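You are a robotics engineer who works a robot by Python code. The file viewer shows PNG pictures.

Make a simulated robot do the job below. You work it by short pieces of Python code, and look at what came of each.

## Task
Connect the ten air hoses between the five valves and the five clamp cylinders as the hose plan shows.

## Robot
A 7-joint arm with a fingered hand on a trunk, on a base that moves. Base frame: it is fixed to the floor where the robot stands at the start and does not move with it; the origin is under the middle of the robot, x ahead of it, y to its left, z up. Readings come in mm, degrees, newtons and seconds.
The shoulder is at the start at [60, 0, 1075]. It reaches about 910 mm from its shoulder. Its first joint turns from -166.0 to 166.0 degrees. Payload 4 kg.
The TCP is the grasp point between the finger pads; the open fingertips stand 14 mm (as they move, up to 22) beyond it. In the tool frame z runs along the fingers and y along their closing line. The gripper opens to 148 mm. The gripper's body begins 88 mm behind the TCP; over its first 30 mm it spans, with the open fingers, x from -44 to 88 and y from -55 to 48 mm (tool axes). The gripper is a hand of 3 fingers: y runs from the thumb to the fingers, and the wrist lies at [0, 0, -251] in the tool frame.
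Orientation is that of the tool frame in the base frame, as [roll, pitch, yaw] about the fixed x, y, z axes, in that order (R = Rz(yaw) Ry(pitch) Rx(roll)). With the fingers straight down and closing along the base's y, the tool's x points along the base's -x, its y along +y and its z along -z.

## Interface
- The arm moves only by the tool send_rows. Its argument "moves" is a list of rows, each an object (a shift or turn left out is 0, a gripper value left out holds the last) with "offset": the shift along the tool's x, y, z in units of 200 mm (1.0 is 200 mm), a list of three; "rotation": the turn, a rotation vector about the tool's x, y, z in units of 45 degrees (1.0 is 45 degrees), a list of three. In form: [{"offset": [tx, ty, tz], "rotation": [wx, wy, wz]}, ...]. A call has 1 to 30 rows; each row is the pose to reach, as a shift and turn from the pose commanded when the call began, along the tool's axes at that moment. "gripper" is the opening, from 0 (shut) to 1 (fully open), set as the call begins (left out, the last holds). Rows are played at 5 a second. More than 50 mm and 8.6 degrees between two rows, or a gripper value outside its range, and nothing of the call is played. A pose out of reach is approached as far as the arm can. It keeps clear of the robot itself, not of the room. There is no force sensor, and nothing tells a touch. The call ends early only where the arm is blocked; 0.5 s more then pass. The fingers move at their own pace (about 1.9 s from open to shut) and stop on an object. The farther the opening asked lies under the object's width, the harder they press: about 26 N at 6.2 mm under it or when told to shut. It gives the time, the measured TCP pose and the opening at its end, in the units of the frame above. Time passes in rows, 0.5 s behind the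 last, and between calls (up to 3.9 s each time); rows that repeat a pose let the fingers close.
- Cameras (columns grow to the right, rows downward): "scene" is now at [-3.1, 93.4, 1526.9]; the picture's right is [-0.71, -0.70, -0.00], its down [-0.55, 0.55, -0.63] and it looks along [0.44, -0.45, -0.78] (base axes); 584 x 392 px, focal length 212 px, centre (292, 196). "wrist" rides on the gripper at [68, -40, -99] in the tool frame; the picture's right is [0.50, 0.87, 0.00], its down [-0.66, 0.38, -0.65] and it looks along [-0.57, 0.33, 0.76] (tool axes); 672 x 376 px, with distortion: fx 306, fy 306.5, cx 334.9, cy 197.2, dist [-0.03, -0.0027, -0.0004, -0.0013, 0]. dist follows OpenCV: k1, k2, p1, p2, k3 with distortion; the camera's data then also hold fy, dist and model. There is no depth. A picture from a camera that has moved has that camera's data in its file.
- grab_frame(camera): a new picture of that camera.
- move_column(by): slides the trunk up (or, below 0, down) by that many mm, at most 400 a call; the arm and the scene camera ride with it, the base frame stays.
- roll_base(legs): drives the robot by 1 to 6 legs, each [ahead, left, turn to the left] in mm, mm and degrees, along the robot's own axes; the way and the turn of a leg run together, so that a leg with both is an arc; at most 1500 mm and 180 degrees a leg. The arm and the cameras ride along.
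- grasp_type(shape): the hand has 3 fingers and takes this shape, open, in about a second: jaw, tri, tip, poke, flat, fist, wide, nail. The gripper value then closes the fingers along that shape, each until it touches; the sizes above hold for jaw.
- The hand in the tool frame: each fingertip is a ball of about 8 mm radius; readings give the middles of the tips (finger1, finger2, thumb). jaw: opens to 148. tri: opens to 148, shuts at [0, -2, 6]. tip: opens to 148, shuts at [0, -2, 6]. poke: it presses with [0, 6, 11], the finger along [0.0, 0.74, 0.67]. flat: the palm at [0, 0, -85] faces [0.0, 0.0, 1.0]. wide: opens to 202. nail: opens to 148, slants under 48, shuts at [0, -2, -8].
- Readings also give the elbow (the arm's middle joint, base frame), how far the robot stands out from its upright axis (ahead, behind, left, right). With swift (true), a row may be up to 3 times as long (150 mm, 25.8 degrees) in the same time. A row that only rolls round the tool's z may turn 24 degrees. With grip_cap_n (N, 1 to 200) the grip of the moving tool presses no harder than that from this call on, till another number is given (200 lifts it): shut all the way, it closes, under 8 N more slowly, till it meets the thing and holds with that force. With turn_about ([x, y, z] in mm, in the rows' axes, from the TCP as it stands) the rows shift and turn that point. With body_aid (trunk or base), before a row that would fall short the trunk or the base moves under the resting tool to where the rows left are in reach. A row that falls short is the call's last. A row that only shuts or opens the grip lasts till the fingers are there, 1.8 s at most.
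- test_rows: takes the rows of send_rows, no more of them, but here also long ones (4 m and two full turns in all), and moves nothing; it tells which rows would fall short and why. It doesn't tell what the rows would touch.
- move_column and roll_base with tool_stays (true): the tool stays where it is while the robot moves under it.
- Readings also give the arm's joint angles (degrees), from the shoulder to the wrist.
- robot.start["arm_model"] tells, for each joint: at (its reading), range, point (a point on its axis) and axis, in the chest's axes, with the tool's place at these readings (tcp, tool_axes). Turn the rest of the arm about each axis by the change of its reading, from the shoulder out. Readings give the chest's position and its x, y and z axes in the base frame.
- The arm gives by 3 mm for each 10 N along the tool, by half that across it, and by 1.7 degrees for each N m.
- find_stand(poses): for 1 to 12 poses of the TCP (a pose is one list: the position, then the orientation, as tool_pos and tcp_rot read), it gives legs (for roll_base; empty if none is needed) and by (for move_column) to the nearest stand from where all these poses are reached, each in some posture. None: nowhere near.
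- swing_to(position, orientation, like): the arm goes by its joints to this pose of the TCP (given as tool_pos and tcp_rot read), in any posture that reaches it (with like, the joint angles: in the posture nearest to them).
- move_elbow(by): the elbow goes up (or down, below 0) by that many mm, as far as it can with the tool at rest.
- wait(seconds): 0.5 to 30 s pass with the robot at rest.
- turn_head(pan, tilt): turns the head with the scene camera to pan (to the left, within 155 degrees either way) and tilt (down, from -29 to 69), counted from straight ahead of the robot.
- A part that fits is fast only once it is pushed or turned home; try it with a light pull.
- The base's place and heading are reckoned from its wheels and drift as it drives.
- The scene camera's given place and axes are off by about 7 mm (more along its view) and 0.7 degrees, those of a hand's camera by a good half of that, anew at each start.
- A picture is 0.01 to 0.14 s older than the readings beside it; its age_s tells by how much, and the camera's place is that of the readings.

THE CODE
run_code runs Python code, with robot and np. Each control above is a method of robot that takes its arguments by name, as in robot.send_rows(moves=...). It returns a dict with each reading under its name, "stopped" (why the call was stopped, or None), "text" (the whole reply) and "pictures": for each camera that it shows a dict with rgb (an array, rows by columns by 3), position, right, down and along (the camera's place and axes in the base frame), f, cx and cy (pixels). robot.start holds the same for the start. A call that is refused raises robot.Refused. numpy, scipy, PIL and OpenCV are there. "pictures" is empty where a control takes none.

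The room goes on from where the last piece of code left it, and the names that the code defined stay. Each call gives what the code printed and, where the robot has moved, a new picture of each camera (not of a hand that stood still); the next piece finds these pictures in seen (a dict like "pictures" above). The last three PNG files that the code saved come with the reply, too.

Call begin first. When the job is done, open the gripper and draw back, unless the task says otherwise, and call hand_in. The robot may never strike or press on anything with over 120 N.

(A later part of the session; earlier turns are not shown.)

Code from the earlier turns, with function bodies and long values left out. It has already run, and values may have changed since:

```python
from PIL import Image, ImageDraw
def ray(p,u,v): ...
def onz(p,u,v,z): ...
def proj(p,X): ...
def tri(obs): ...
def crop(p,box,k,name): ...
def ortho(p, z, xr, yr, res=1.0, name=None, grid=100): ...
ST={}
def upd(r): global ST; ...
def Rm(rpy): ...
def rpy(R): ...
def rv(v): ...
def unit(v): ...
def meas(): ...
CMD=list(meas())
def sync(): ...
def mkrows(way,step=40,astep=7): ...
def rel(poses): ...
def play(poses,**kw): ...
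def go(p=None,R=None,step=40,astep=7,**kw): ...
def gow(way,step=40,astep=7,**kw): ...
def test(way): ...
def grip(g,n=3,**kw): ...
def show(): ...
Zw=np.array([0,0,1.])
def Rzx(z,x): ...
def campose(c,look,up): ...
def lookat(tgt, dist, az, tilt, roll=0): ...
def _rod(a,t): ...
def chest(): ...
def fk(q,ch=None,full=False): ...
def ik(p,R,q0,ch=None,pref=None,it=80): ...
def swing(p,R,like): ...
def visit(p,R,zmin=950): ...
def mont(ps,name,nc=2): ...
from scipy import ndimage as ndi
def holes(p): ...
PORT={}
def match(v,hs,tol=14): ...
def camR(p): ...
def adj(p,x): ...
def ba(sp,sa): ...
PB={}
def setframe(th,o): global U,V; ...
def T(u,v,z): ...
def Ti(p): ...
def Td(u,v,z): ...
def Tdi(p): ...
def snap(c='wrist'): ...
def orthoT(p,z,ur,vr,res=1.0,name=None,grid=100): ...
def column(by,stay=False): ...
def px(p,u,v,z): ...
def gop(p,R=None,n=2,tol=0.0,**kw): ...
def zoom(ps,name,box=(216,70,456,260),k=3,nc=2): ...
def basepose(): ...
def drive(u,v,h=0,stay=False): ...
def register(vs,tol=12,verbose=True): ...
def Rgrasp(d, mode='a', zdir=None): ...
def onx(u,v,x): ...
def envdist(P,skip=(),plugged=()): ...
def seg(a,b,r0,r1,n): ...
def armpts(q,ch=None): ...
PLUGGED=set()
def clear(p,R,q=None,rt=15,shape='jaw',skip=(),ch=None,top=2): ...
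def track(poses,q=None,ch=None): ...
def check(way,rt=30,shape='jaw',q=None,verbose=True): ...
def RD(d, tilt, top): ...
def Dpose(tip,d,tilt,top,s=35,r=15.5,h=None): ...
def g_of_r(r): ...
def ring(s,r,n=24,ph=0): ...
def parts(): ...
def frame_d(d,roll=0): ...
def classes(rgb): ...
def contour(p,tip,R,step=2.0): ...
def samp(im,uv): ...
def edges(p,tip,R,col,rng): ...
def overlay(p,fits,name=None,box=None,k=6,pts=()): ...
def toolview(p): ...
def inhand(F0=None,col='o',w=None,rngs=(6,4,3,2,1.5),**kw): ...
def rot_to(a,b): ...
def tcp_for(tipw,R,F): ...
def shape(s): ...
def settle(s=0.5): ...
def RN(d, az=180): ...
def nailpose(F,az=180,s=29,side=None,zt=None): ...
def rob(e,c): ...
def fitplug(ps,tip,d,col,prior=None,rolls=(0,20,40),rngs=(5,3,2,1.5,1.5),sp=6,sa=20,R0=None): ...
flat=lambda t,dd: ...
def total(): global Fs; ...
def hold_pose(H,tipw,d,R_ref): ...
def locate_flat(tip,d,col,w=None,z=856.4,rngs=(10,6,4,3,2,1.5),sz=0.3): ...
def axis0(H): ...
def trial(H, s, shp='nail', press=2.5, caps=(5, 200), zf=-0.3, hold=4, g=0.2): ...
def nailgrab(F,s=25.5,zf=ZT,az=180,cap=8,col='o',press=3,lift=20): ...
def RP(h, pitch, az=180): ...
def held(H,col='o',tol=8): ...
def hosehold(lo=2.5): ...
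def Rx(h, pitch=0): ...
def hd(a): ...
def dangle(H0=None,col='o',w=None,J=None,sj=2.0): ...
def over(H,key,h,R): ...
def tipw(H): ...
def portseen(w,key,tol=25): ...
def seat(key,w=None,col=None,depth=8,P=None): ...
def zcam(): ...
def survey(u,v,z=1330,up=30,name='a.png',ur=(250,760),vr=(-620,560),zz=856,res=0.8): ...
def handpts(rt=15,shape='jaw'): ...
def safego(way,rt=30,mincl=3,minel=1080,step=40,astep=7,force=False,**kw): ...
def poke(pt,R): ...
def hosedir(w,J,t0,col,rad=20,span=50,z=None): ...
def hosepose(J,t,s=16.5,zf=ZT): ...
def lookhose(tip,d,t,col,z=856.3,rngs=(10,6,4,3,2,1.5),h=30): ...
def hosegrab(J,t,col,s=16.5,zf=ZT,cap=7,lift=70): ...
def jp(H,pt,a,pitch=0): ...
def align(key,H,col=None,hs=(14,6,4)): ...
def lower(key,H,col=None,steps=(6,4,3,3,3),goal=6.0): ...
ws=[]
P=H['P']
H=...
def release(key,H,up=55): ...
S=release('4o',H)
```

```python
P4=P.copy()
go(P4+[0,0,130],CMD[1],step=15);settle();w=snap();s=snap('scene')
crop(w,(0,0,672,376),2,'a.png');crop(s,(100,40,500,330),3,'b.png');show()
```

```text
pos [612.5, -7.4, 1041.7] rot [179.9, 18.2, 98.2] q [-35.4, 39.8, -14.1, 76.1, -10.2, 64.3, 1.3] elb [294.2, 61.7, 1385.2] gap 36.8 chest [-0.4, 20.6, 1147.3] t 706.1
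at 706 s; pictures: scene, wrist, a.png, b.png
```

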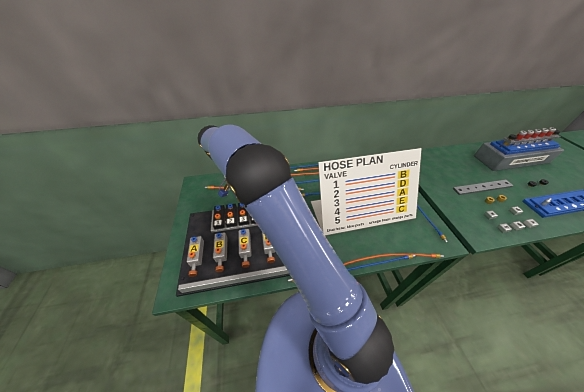

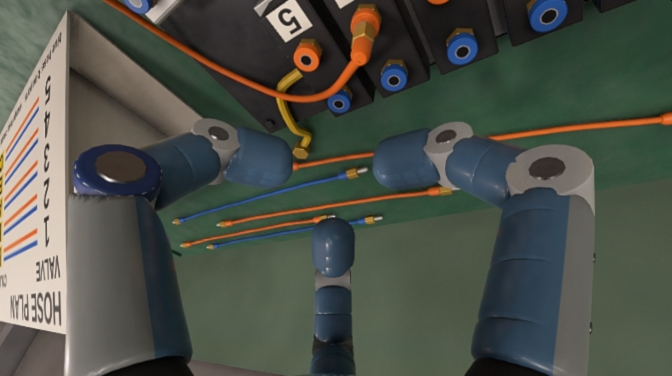

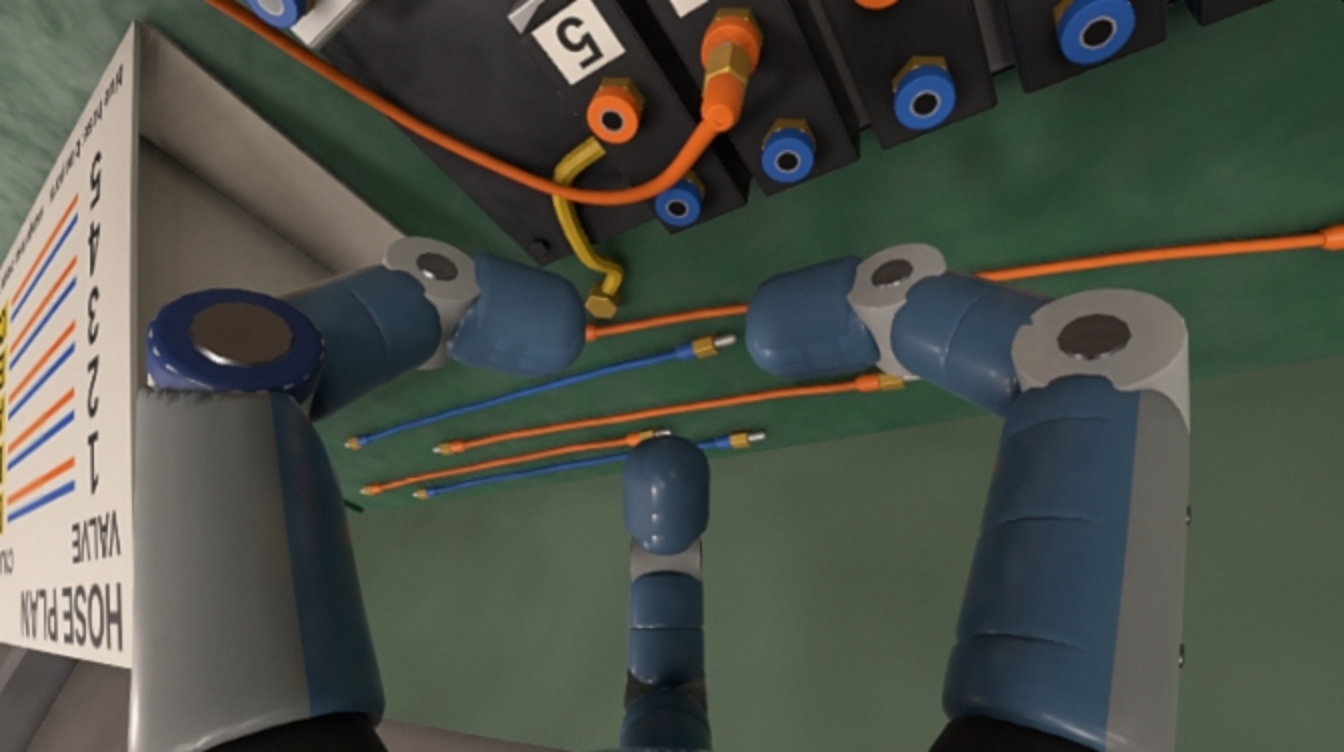

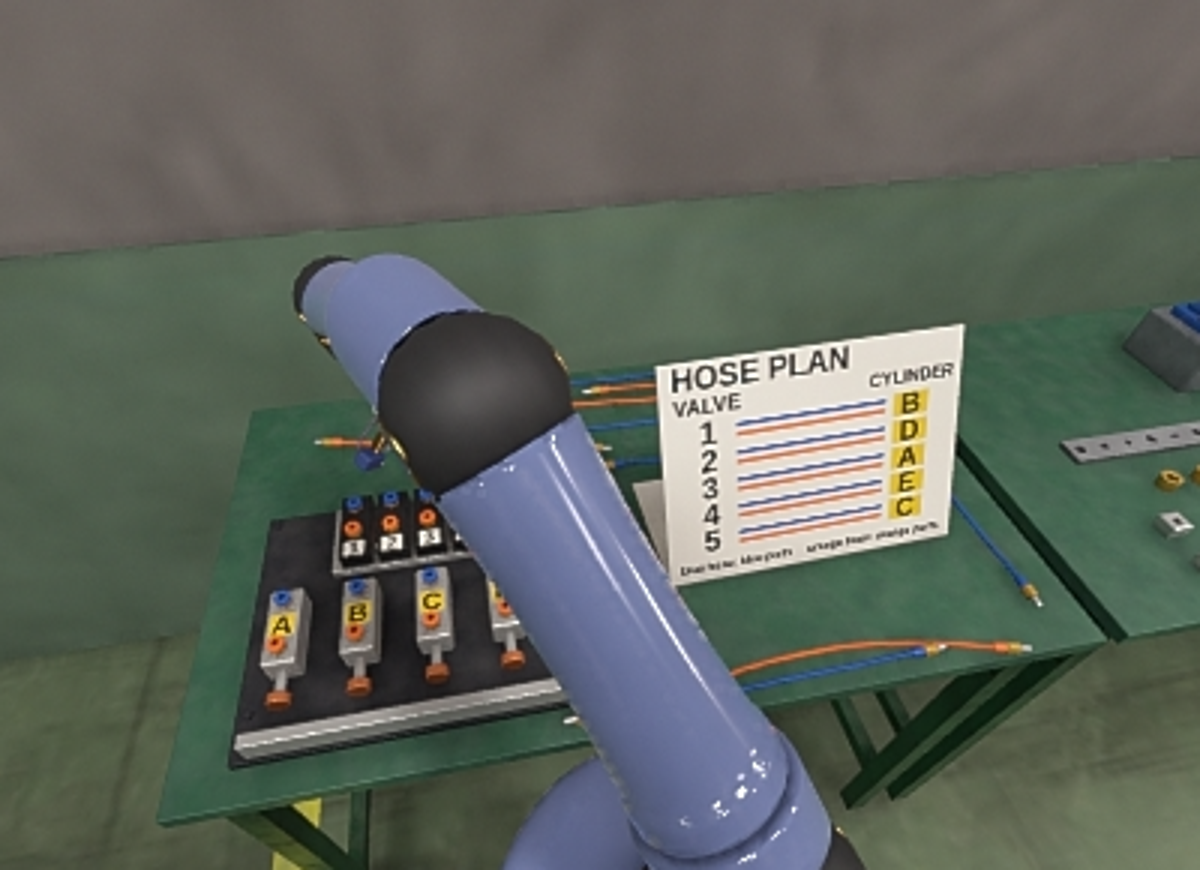

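```python
def hoseaz(w,J,col,rad=22,zs=(0,)):
    m=classes(w['rgb'])[col].astype(np.float32);A=np.arange(0,360,2.0);out=[]
    for dz in zs:
        pts=np.array([J+rad*hd(a)+[0,0,dz] for a in A]);val=samp(m,proj(w,pts)[None])[0]>0.5
        L,n=ndi.label(val)
        out.append([(int(A[L==i].mean()),int((L==i).sum()*2)) for i in range(1,n+1)])
    return out
print(hoseaz(w,P4+[0,0,39],'o',22,(-8,0,8)),hoseaz(w,P4+[0,0,39],'o',35,(-8,0,8)))
def pushprep(key,P,a,h0=130,g=0.2):
    R=Rx(hd(a),0)
    safego([(P+[0,0,h0],R)],30,step=20,astep=6);shape('jaw');grip(g,n=2)
    safego([(P+[0,0,70],R)],24,step=20);settle();w=snap();Pn=portseen(w,key,12);print('P diff',None if Pn is None else Tdi(Pn-P));return w,Pn
def push(key,P,h=32,low=16,cap=15):
    R=CMD[1];ws=[]
    go(P+[0,0,h],R,step=8);ws.append(snap());print(grip(0,n=5,grip_cap_n=cap));ws.append(snap())
    for z in list(np.arange(h-4,low,-4))+[low]:
        go(P+[0,0,z],R,step=2);print('cmd %.1f meas'%z,Tdi(meas()[0]-P),'gap',ST['finger_gap'])
    ws.append(snap());zoom(ws,'a.png',(260,60,420,260),3,3);return ws
w,Pn=pushprep('4o',P4,148);crop(w,(150,0,520,300),3,'a.png')
```

```text
[[(140, 46), (298, 22)], [(123, 12), (156, 14), (234, 14), (292, 18)], [(123, 4), (155, 8), (226, 26), (283, 16)]] [[(236, 14), (257, 12), (293, 12)], [(231, 16), (247, 12), (286, 14)], [(227, 24), (277, 12)]]
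err 0.0 margins [131.  78. 135.  71. 155.  47. 133.] qend [-18.  40.   0.  73.  -0.  68. -39.] clear (122.9, '3o', 3) at 0 / 7 minelbow 1384
err 0.0 margins [146.  74. 146.  70. 164.  50. 133.] qend [-18.  44.   1.  77.  -0.  60. -39.] clear (57.1, '4b', 12) at 2 / 3 minelbow 1367
ports seen {'1b': [0.4, 2.2], '4b': [0.4, 1.2], '1o': [0.1, 2.2], '2o': [0.2, 1.8], '3o': [0.3, 1.4], '5o': [0.4, 0.6]}
P diff [0.5 1.2 0. ]
at 713 s; pictures: scene, wrist, a.png
```

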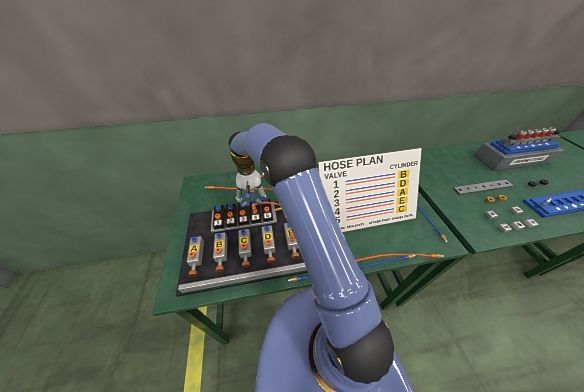

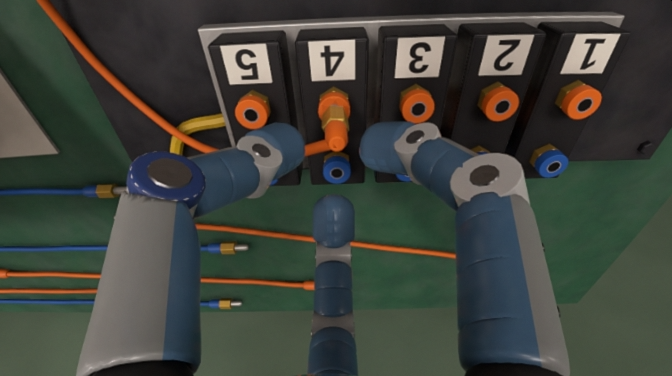

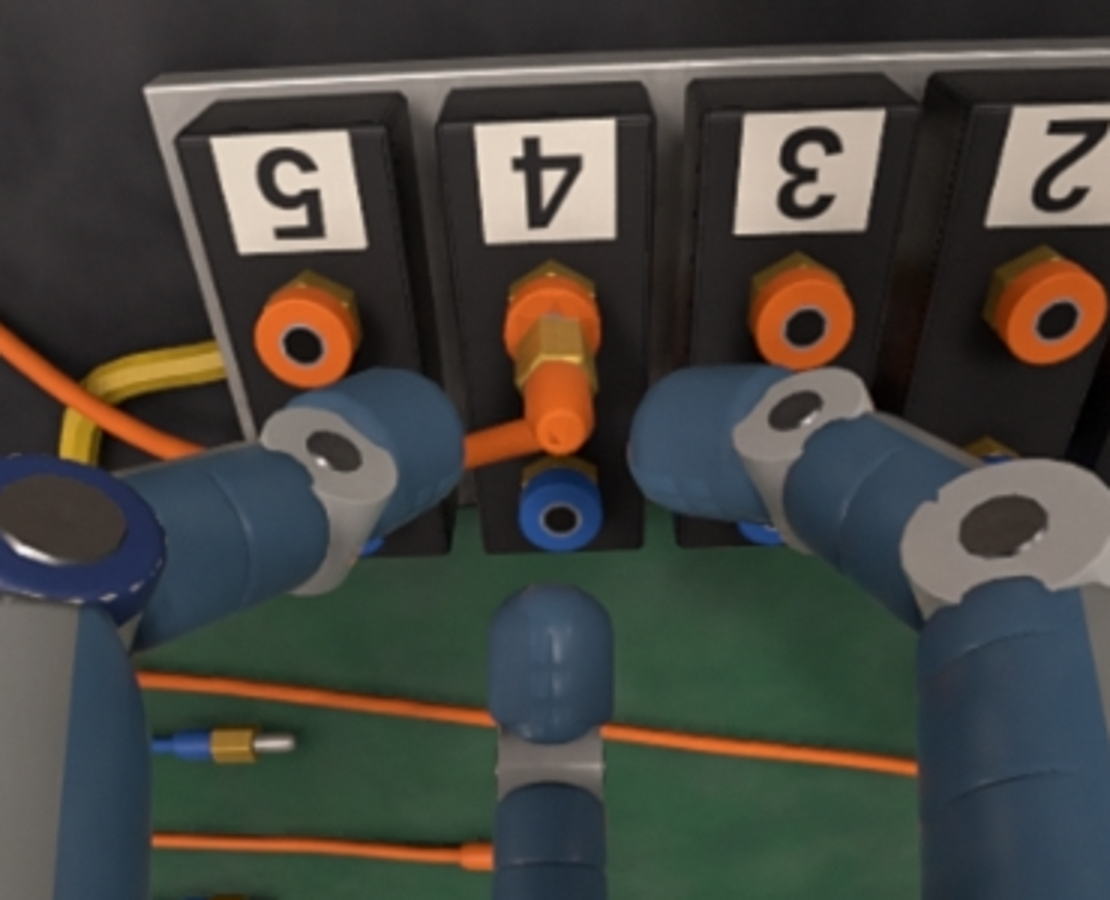

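```python
Pp=(P4+Pn)/2
ws=push('4o',Pp)
```

```text
(6.1, [[10.2, 6.3, 6.3], [-11.0, 6.3, 6.0], [0.3, -10.0, 5.4]])
cmd 28.0 meas [-0.6  0.2 30.7] gap 6.6
cmd 24.0 meas [ 0.4  0.6 28.3] gap 6.5
cmd 20.0 meas [-0.3  0.6 23.4] gap 6.5
cmd 16.0 meas [ 0.4  0.7 24. ] gap 7.0
at 720 s; pictures: scene, wrist, a.png
```

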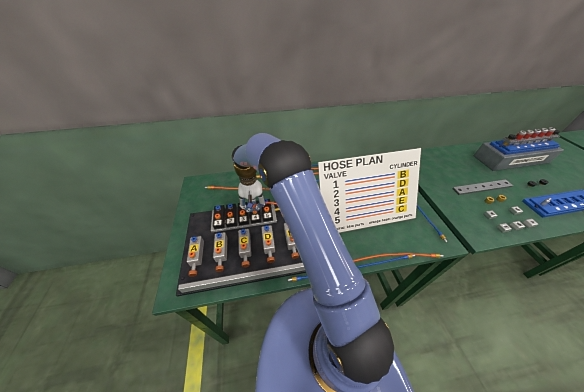

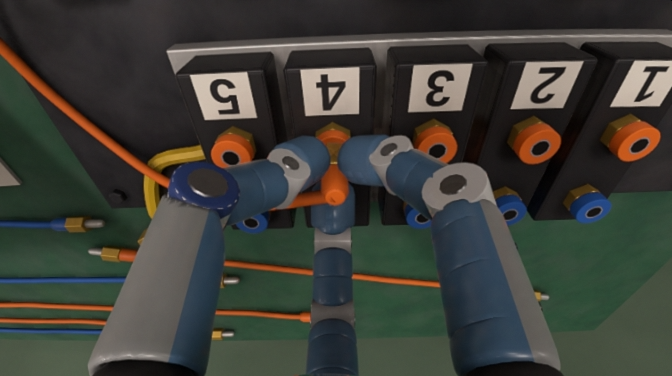

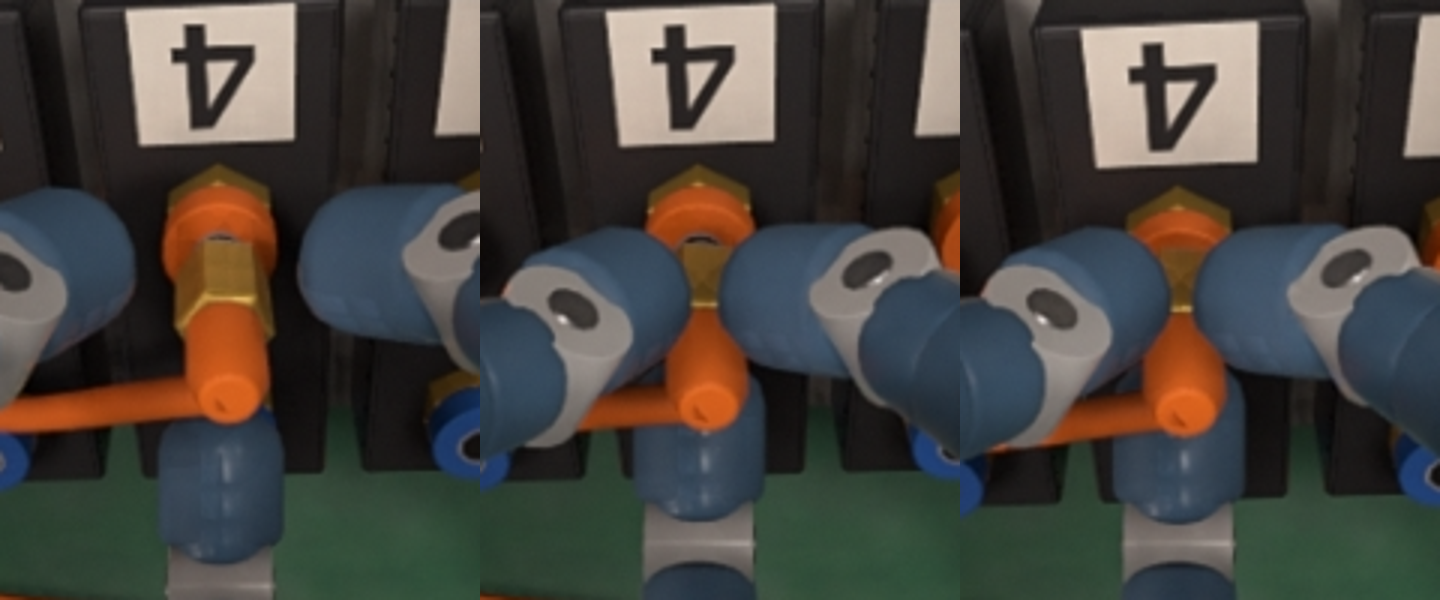

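```python
def pull(key,P,z0=None):
    R=CMD[1];z0=(meas()[0]-P)[2] if z0 is None else z0
    for z in (z0,z0+4,z0):
        go(P+[0,0,z],R,step=2);print('cmd %.1f meas'%z,Tdi(meas()[0]-P),'gap',ST['finger_gap'])
    grip(0.2,n=3);go(P+[0,0,55],R,step=8);w=snap();go(P+[0,0,130],R,step=20)
    return seat(key,w,P=P,depth=0)
S=pull('4o',Pp,24.5);Image.fromarray(S['img']).save('a.png')
PLUGGED.add('4o')
p,R=lookat(Pp+[0,0,12],170,180,-62);print(check([(p,R)],30))
p,R=lookat(Pp+[0,0,12],170,150,-62);print(check([(p,R)],30))
p,R=lookat(Pp+[0,0,12],170,90,-62);print(check([(p,R)],30))
p,R=lookat(Pp+[0,0,12],170,0,-62);print(check([(p,R)],30))
```

```text
cmd 24.5 meas [ 0.8  0.3 24.1] gap 7.6
cmd 28.5 meas [ 0.6  0.4 25.9] gap 6.4
cmd 24.5 meas [ 0.6  0.4 25.4] gap 6.5
4o depth 11.0 lean [ 1.5 -1.4] score 21.4 27
err 0.0 margins [132.  82. 137.  36. 154.  58. 134.] qend [-32.  33. -10. 111. -10.  17. -26.] clear (-8.6, '4o', 12) at 4 / 5 minelbow 1397
(np.float64(9.328961614917258e-05), np.float64(35.910262581914196), -8.6, np.float64(1397.0324519715725), array([-31.9,  32.7,  -9.9, 111.1, -10.3,  17.4, -26.2]))
err 0.0 margins [119.  79. 127.  46. 153.  54. 138.] qend [-45.  39. -20. 101. -11.  31.   9.] clear (-8.3, '4o', 12) at 6 / 7 minelbow 1385
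(np.float64(6.0511926209388405e-05), np.float64(46.41291015109243), -8.3, np.float64(1385.4110886100336), array([-45.4,  39.4, -20.2, 100.6, -10.8,  31.4,   9.5]))
err 0.0 margins [121.  58. 121.  58. 160.  43. 116.] qend [-43.  60. -26.  60.   4.  72.  56.] clear (-7.9, '4o', 12) at 18 / 19 minelbow 1284
(np.float64(4.161933471296721e-05), np.float64(43.01106737988681), -7.9, np.float64(1284.3952052826007), array([-43. ,  60.5, -26.3,  60.3,   4.1,  72. ,  55.8]))
err 17.2 margins [135.  34. 119.   4. 132.   4.  38.] qend [-17.  84. -28.   8.  32. 109. 134.] clear (-8.3, '4o', 12) at 35 / 36 minelbow 1149
(np.float64(17.223781483958277), np.float64(3.781917686666077), -8.3, np.float64(1149.434384338424), array([-17. ,  84.1, -27.9,   8.2,  32.5, 108.9, 133.9]))
at 727 s; pictures: scene, wrist, a.png
```

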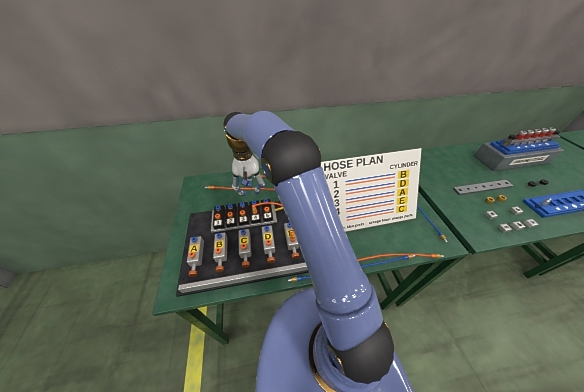

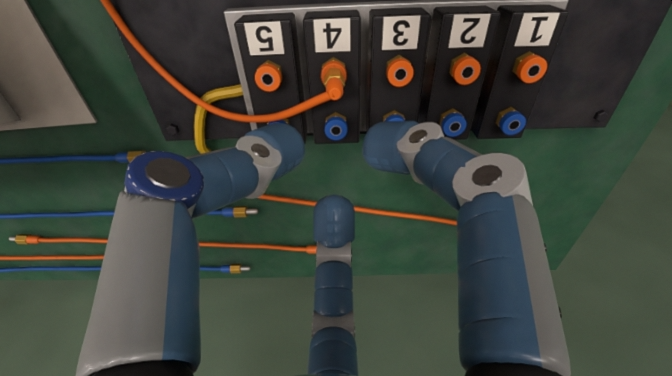

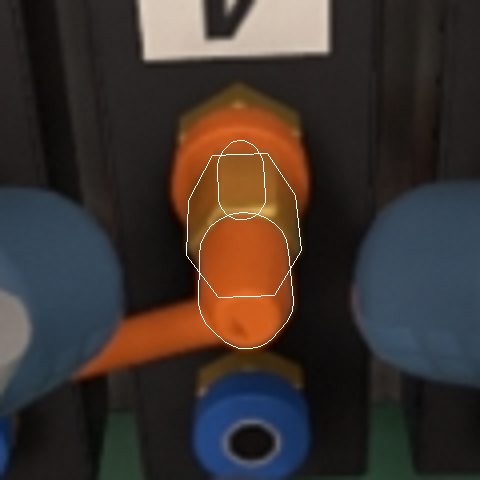

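```python
def sideview(key,P=None,az=180,dist=190,tilt=-62):
    P=PORT[key] if P is None else P
    shape('jaw');grip(1.0,n=4)
    p,R=lookat(P+[0,0,12],dist,az,tilt);p0,R0=meas()
    safego([(p+[0,0,60],R),(p,R)],82,mincl=10);settle();S=seat(key,P=P,depth=0);crop(S['w'],(200,100,470,290),4,'a.png')
    go(p+[0,0,80],R);return S
S=sideview('4o',Pp,180,200)
w=survey(480,150,1330,180,'b.png',ur=(250,915),vr=(-300,560),zz=914,res=0.8)
```

```text
err 0.0 margins [131.  84. 137.  31. 149.  56. 134.] qend [-33.  28. -10. 116. -15.  17. -21.] clear (14.9, 'Cb', 0) at 7 / 8 minelbow 1404
4o depth 12.4 lean [-0.4 -1.5] score 45.9 53
err 139.7 margins [137.  58. 134.  10. 156.   1. 127.] qend [-10.  60.  13.  12.   5. 114. -36.] clear (96.7, 'Eo', 24) at 0 / 13 minelbow 1286
Traceback (most recent call last):
  File "code96", line 8, in <module>
    w=survey(480,150,1330,180,'b.png',ur=(250,915),vr=(-300,560),zz=914,res=0.8)
  File "code78", line 9, in survey
    p,R=campose(T(u,v,z),-Zw,hd(up));safego([(p,R)],82);settle();w=snap();orthoT(w,zz,ur,vr,res,name,50);return w
                                     ~~~~~~^^^^^^^^^^^^
  File "code80", line 12, in safego
    if not force and (e[0]>2 or e[2]<mincl or e[3]<minel): raise RuntimeError('unsafe path')
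                                                           ^^^^^^^^^^^^^^^^^^^^^^^^^^^^^^^^^
RuntimeError: unsafe path
at 733 s; pictures: scene, wrist, a.png
```

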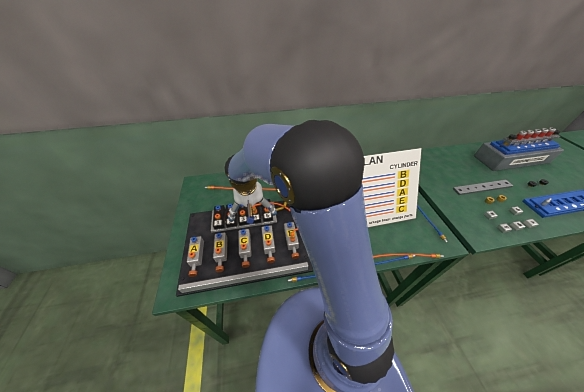

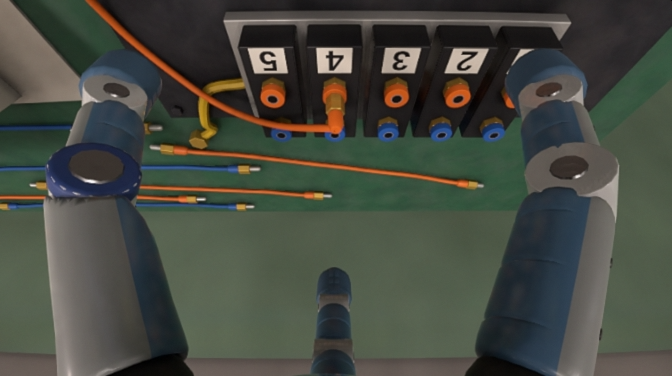

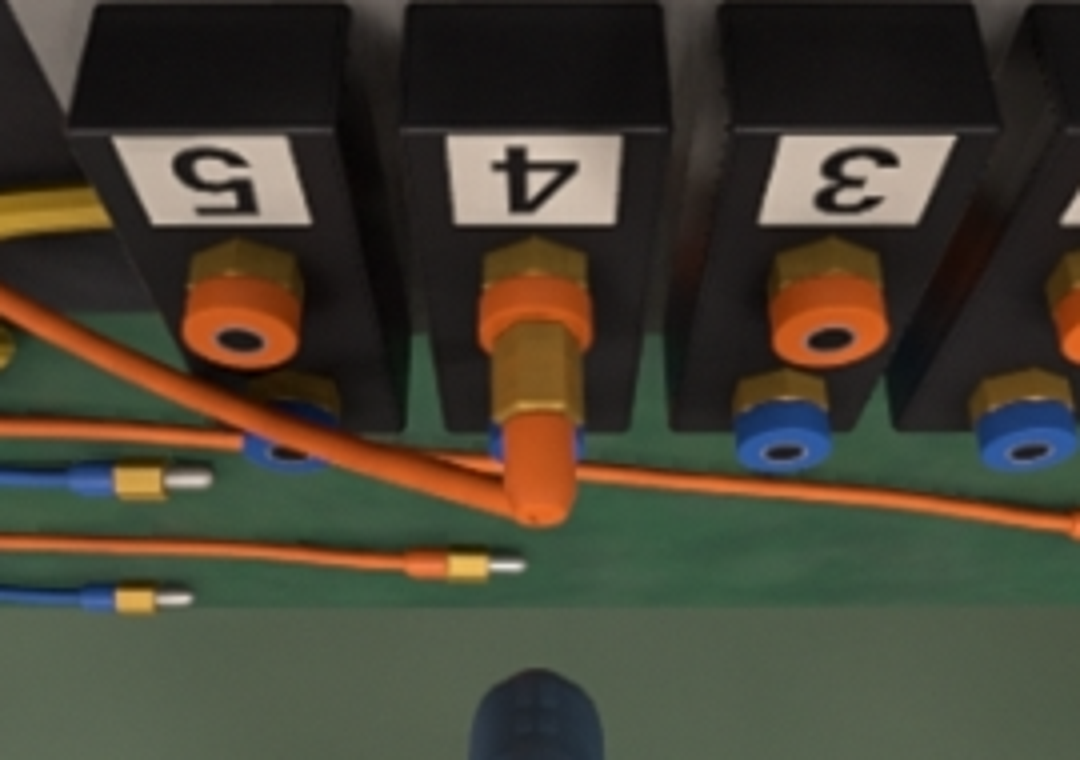

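```python
for args in [(400,100,1280,90),(380,50,1280,60),(400,100,1250,120),(380,-150,1300,30)]:
    p,R=campose(T(*args[:3]),-Zw,hd(args[3]));print(args);check([(p,R)],82)
```

```text
(400, 100, 1280, 90)
err 0.0 margins [135.  88. 132.  29. 121.  41. 147.] qend [ -2.   4. -15. 118.  43.  74.  -1.] clear (86.2, 'Eo', 24) at 1 / 22 minelbow 1456
(380, 50, 1280, 60)
err 0.0 margins [135.  73. 125.  14. 120.  57. 148.] qend [ -1. -11. -22. 133.  44.  58.  16.] clear (82.0, 'Eo', 24) at 2 / 26 minelbow 1457
(400, 100, 1250, 120)
err 0.0 margins [136. 100. 137.  35. 130.  28. 142.] qend [ -1.  18. -10. 105.  34.  87. -20.] clear (85.0, 'Eo', 24) at 1 / 17 minelbow 1456
(380, -150, 1300, 30)
err 0.0 margins [135.  78. 111.  20. 121.  54. 148.] qend [ 14.  -6. -36. 123.  43.  61.  18.] clear (67.0, 'sign', 12) at 12 / 31 minelbow 1458
at 733 s; pictures: none, as the robot has not moved
```

```python
w1=survey(400,100,1250,120,'a.png',ur=(250,720),vr=(-250,500),zz=925,res=0.6)
w2=survey(380,-150,1300,30,'b.png',ur=(230,560),vr=(-620,200),zz=856,res=0.6)
```

```text
err 0.0 margins [136. 100. 137.  35. 130.  28. 142.] qend [ -1.  18. -10. 105.  34.  87. -20.] clear (85.0, 'Eo', 24) at 1 / 17 minelbow 1456
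err 0.0 margins [144.  79. 117.  24. 120.  29. 153.] qend [ 20.  -5. -30. 123.  44.  61.  18.] clear (111.0, 'Eo', 12) at 0 / 18 minelbow 1460
at 740 s; pictures: scene, wrist, a.png, b.png
```

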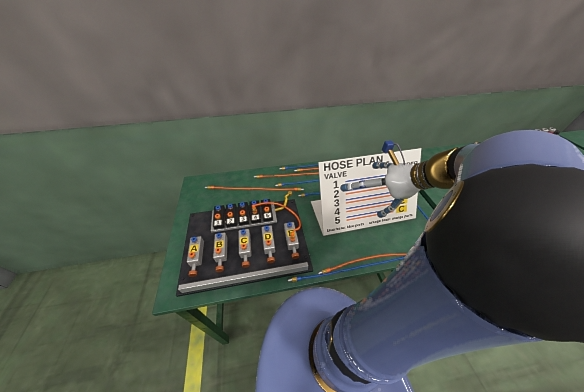

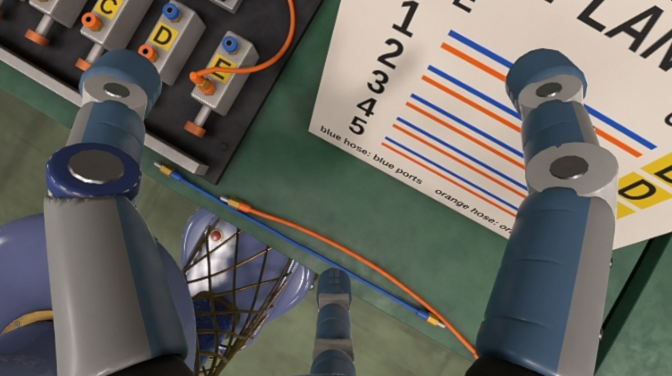

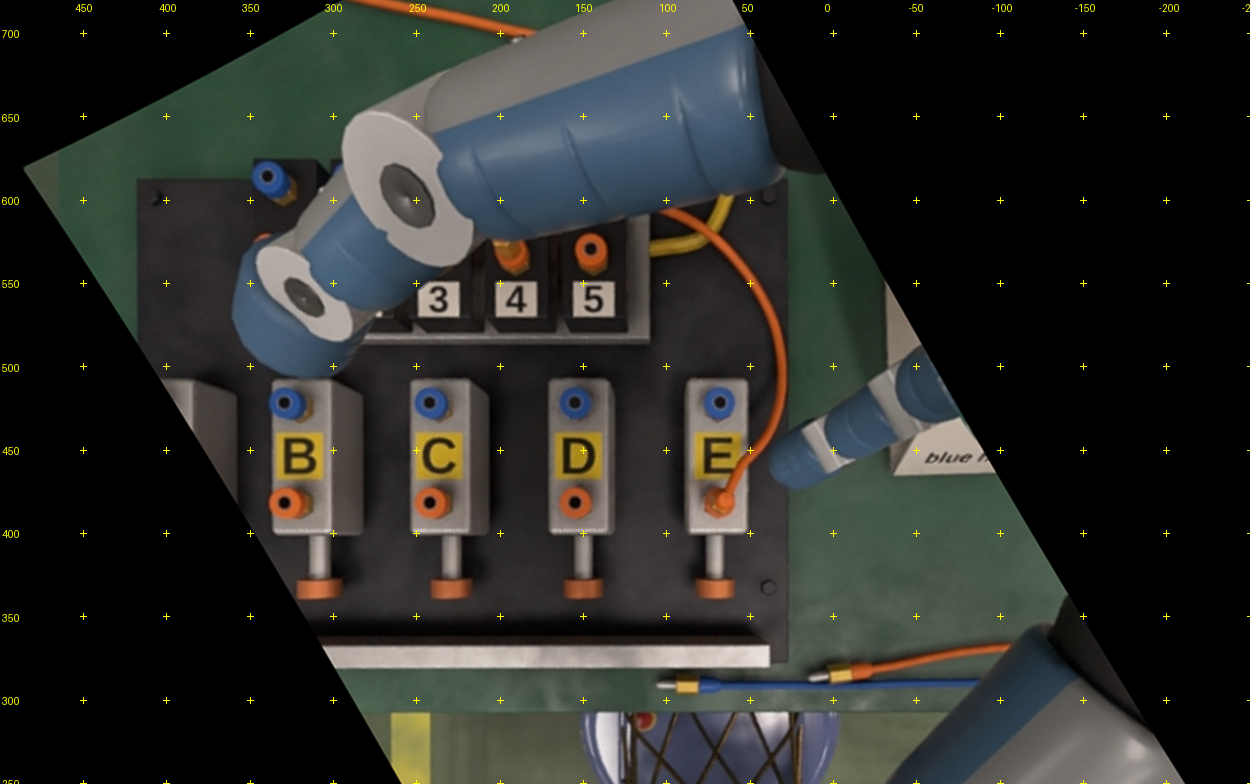

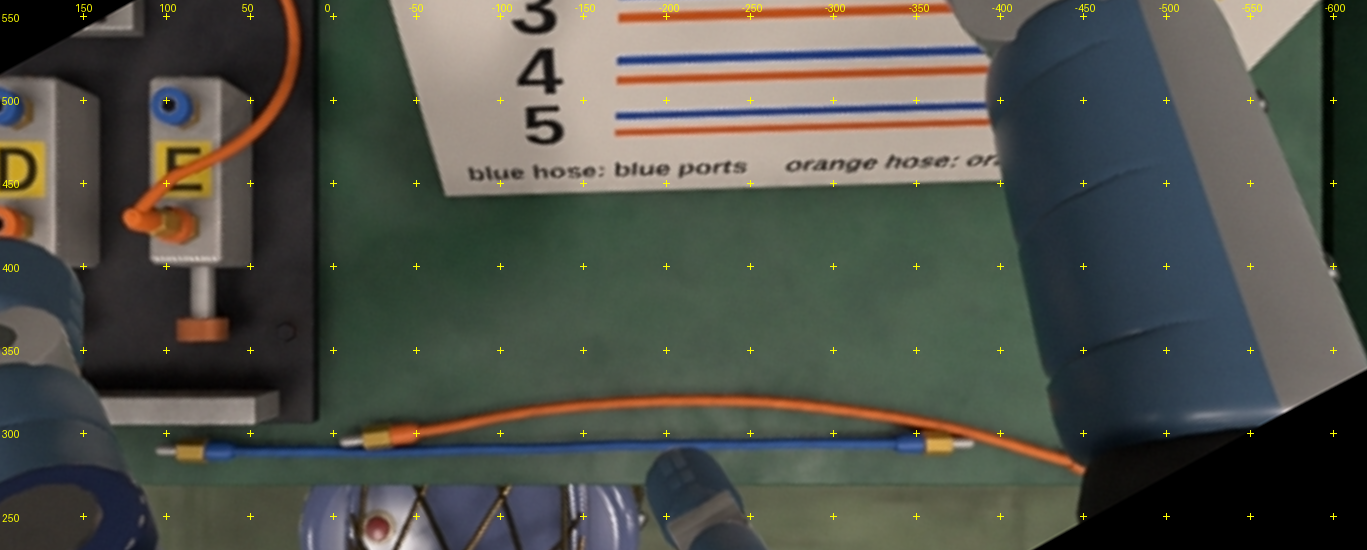

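```python
from scipy.optimize import brentq
def elast(c,L=398,n=200):
    def sh(t0):
        # pinned elastica
        from scipy.special import ellipk,ellipj
        m=np.sin(t0/2)**2;K=ellipk(m);s=np.linspace(-K,K,n);sn,cn,dn,ph=ellipj(s,m)
        th=-2*np.arcsin(np.sqrt(m)*sn);ds=L/(n-1)
        x=np.r_[0,np.cumsum(np.cos((th[1:]+th[:-1])/2))*ds];y=np.r_[0,np.cumsum(np.sin((th[1:]+th[:-1])/2))*ds];return x,y
    t0=brentq(lambda t:sh(t)[0][-1]-c,0.1,2.28);return sh(t0)+(np.degrees(t0),)
PAIRS=[('4o','Eo'),('4b','Eb'),('5o','Co'),('5b','Cb'),('2o','Do'),('2b','Db'),('3o','Ao'),('3b','Ab'),('1o','Bo'),('1b','Bb')]
def bow(a,b,side,k=0.95):
    A,B=PB[a][:2],PB[b][:2];c=np.linalg.norm(B-A);e=(B-A)/c;n=side*np.array([-e[1],e[0]]);x,y,t=elast(c)
    return A+x[:,None]*e+k*y[:,None]*n,t
for a,b in PAIRS:
    for side in (1,-1):
        C,t=bow(a,b,side);d=sorted((round(float(np.linalg.norm(C-X[:2],axis=1).min())),k) for k,X in PB.items() if k not in(a,b))
        print(a,b,side,'apex',C[100].round(),'ang',round(t),[x for x in d if x[0]<40])
```

```text
4o Eo 1 apex [587.  21.] ang 85 [(14, '5b'), (27, '5o'), (38, '4b')]
4o Eo -1 apex [408. 237.] ang 85 [(1, 'Co'), (11, 'Cb'), (36, '3o')]
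4b Eb 1 apex [648.  25.] ang 88 [(32, '5b')]
4b Eb -1 apex [454. 234.] ang 88 [(6, 'Cb'), (9, '3o'), (10, 'Do'), (31, '4o'), (33, 'Co'), (36, '3b')]
5o Co 1 apex [421.  75.] ang 89 [(2, 'Eb'), (8, 'Eo'), (37, 'Do')]
5o Co -1 apex [575. 317.] ang 89 [(8, '3b'), (16, '2o'), (17, '4b'), (18, 'Bb'), (21, '2b'), (25, '4o'), (26, '1o'), (37, '3o'), (39, '5b')]
5b Cb 1 apex [466.  77.] ang 92 [(3, 'Eb'), (15, 'Do'), (37, '5o')]
5b Cb -1 apex [636. 314.] ang 92 [(18, '1o'), (22, '1b'), (24, '2b'), (30, '4b'), (31, '2o')]
2o Do 1 apex [590. 121.] ang 83 [(1, '4b'), (11, '5b'), (13, '3b'), (27, '3o'), (27, '5o'), (37, '2b'), (39, 'Db')]
2o Do -1 apex [405. 328.] ang 83 [(3, 'Bo'), (15, 'Bb'), (38, '1o')]
2b Db 1 apex [651. 124.] ang 86 [(32, '3b'), (35, '5b')]
2b Db -1 apex [451. 324.] ang 86 [(9, 'Bb'), (9, 'Co'), (13, '1o'), (29, '2o'), (31, 'Bo'), (38, '1b')]
3o Ao 1 apex [398. 249.] ang 76 [(12, 'Co'), (31, 'Cb')]
3o Ao -1 apex [597. 422.] ang 76 [(0, '1b'), (13, '2b'), (25, 'Ab'), (27, '2o'), (38, '3b')]
3b Ab 1 apex [445. 253.] ang 79 [(8, 'Bo'), (19, '3o'), (19, 'Cb'), (25, 'Co'), (29, '4o')]
3b Ab -1 apex [658. 418.] ang 79 [(31, '2b')]
1o Bo 1 apex [507. 193.] ang 96 [(1, '3o'), (6, '2o'), (9, 'Co'), (28, '4o'), (39, '2b'), (39, 'Db')]
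1o Bo -1 apex [488. 487.] ang 96 [(2, 'Ao')]
1b Bb 1 apex [562. 191.] ang 100 [(2, '4o'), (4, 'Cb'), (6, '3b'), (10, '2b'), (22, '4b')]
1b Bb -1 apex [540. 489.] ang 100 [(9, 'Ab')]
at 740 s; pictures: none, as the robot has not moved
```

```python
R=Rx(hd(0),0)
safego([poke((305,-225,1000),R)],82);shape('poke')
safego([poke((305,-225,885),R)],15,step=25);settle();w=snap()
orthoT(w,854,(250,450),(-420,-20),0.4,'a.png',50);show();print(ST['fingertips'])
```

```text
err 0.0 margins [143.  80. 118.  21. 124.  55. 134.] qend [ 18.  13. -29. 126.   9.  43.  38.] clear (122.9, 'sign', 0) at 8 / 9 minelbow 1468
err 0.0 margins [137.  88. 119.  18. 141.  76. 137.] qend [ 27.  30. -19. 129.  23.  24.  25.] clear (27.0, 'table', 0) at 4 / 5 minelbow 1422
pos [216.4, -309.2, 890.7] rot [-180.0, -0.1, -19.4] q [25.2, 30.1, -20.7, 129.4, 26.2, 24.4, 22.6] elb [186.4, -149.5, 1423.1] gap 0.2 chest [1.5, 20.7, 1146.8] t 744.9
[[17.1, 9.4, -33.2], [-16.9, 8.7, -32.6], [0.5, 1.3, 5.7]]
at 745 s; pictures: scene, wrist, a.png
```

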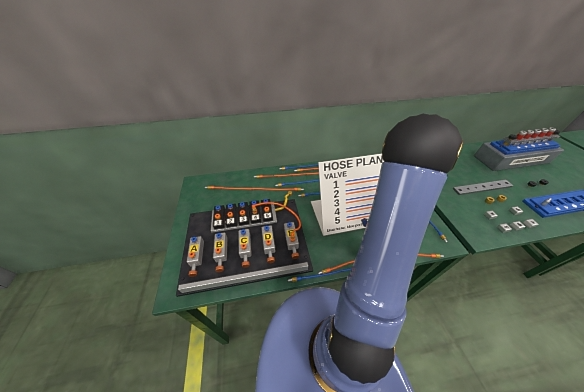

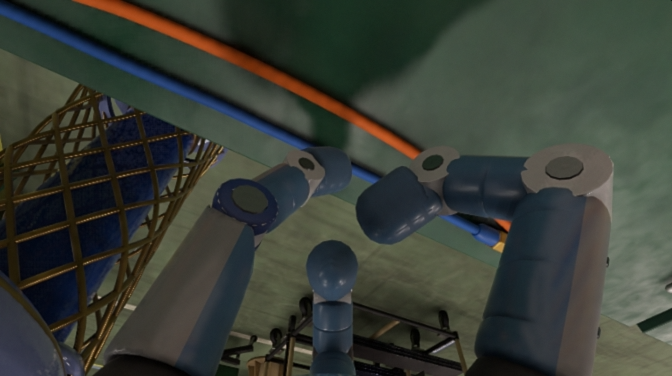

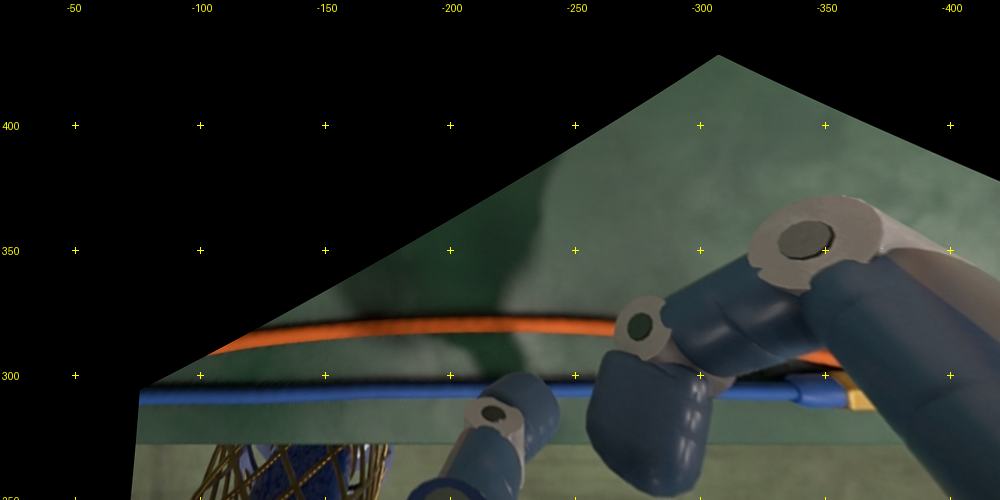

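```python
gow([poke((307,-222,872),R),poke((307,-222,858.5),R)],step=6);w0=snap()
gow([poke((355,-222,858.5),R)],step=6);w1=snap()
gow([poke((350,-222,880),R),poke((340,-222,1000),R)],step=20)
shape('jaw');grip(1.0,n=3)
w2=survey(360,-250,1250,0,'b.png',ur=(230,480),vr=(-620,200),zz=855,res=0.6);mont([w0,w1],'a.png')
```

```text
err 0.0 margins [139.  83. 112.  17. 109.  70. 135.] qend [ 25.  -1. -35. 130.  55.  43.  21.] clear (98.5, 'sign', 0) at 0 / 11 minelbow 1464
at 755 s; pictures: scene, wrist, b.png, a.png
```

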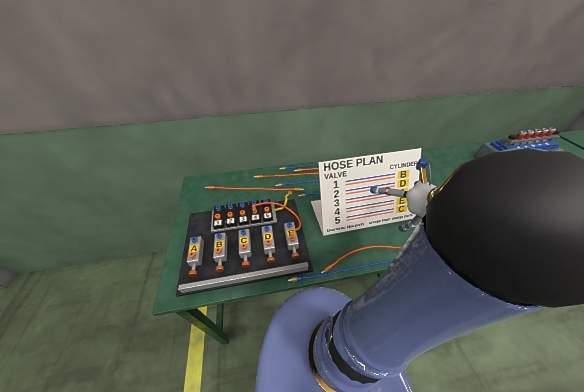

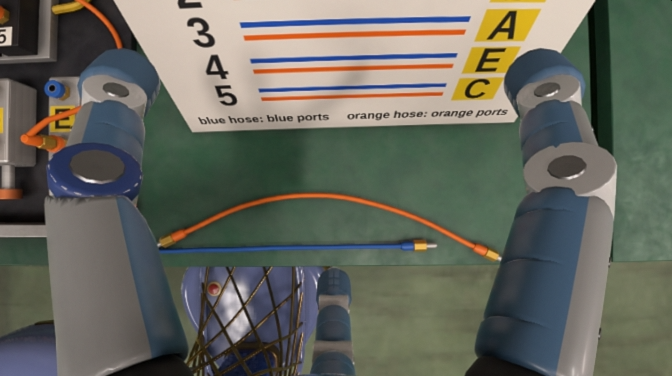

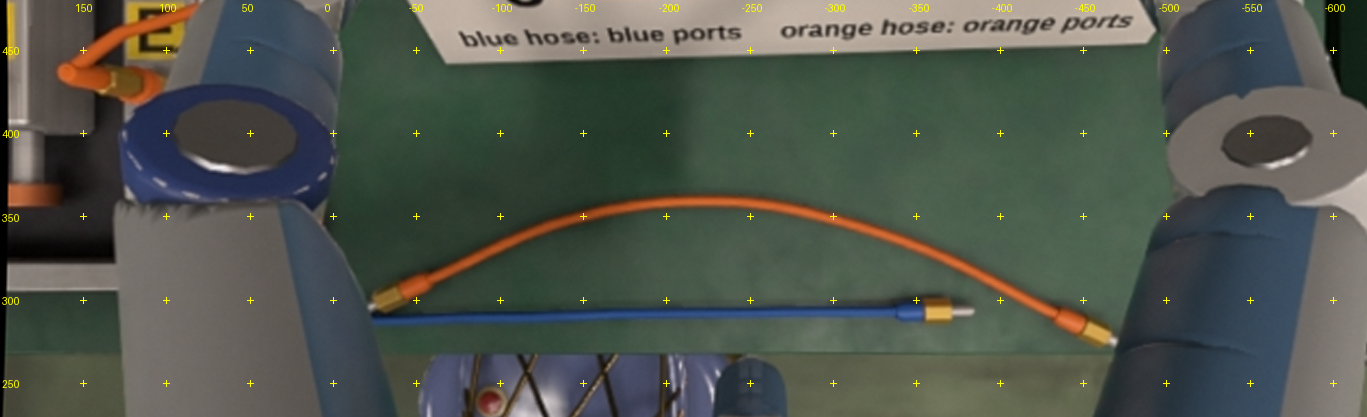

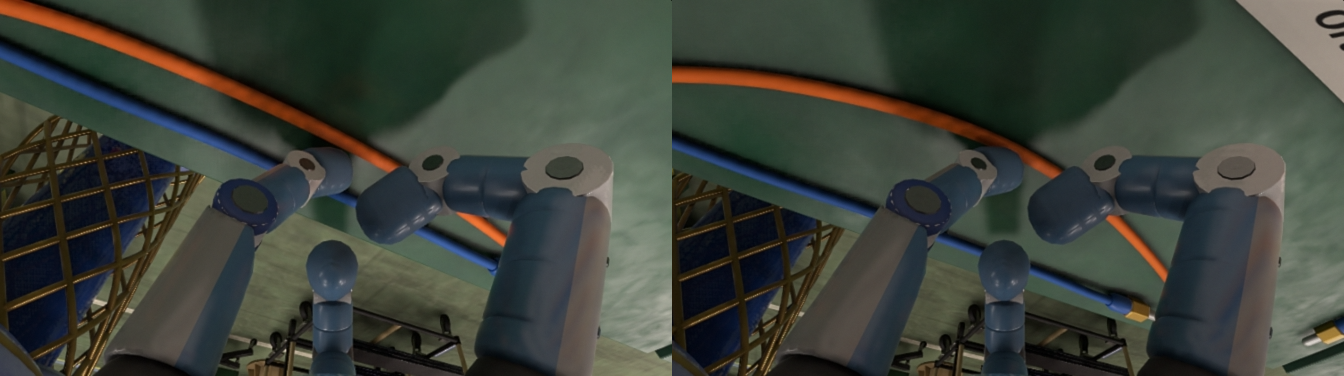

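```python
def sweep(a,b,R,z=858.5,up=900,step=6):
    safego([poke((*a,up),R)],15,step=25);w0=snap()
    safego([poke((*a,z+10),R),poke((*a,z),R)],15,step=8,mincl=0)
    safego([poke((*b,z),R)],15,step=step,mincl=0);w1=snap()
    e=np.array(b,float)-a;e=e/np.linalg.norm(e);c=np.array(b)-3*e
    gow([poke((*c,z+3),R),poke((*c,up),R)],step=12);return w0,w1
R=Rx(hd(-10),0)
safego([poke((284,-415,1000),R)],82);shape('poke')
a=sweep((284,-415),(352,-412),R)
b=sweep((307,-88),(368,-80),Rx(hd(20),0))
go(CMD[0]+[0,0,100]);shape('jaw');grip(1.0,n=3)
w2=survey(350,-230,1300,0,'b.png',ur=(230,480),vr=(-620,200),zz=855,res=0.6);mont(a+b,'a.png')
```

```text
err 0.0 margins [131.  81. 107.  21. 113.  56. 151.] qend [ 33.  37. -40.  94.  27.  59.  18.] clear (142.0, 'table', 0) at 9 / 10 minelbow 1398
err 0.0 margins [127.  72. 108.  49. 130.  60. 155.] qend [ 37.  46. -34.  98.  34.  47.  13.] clear (42.0, 'table', 0) at 3 / 4 minelbow 1357
err 0.0 margins [125.  67. 114.  49. 128.  70. 159.] qend [ 39.  51. -31.  97.  36.  42.  11.] clear (0.5, 'table', 0) at 2 / 3 minelbow 1335
err 0.0 margins [126.  63. 116.  52. 128.  68. 151.] qend [ 34.  55. -31.  88.  36.  47.  21.] clear (0.5, 'table', 0) at 0 / 3 minelbow 1315
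err 0.0 margins [133.  71. 114.   3. 131.  67. 151.] qend [ -2.  21. -27. 144.  28.  20.  21.] clear (42.0, 'table', 0) at 0 / 14 minelbow 1352
err 0.0 margins [156.  90. 124.   3. 127.  98. 155.] qend [  8.  28. -15. 143.  37.  12.  12.] clear (0.5, 'table', 0) at 2 / 3 minelbow 1426
err 0.0 margins [160.  85. 126.   7. 128.  96. 151.] qend [ -1.  33. -21. 133.  35.  19.  21.] clear (0.5, 'table', 0) at 0 / 3 minelbow 1410
err 0.0 margins [143.  65.  90.  16. 140.  73. 120.] qend [ -7. -19. -57. 128.  24.  38.  52.] clear (71.7, 'sign', 0) at 0 / 13 minelbow 1472
at 780 s; pictures: scene, wrist, b.png, a.png
```

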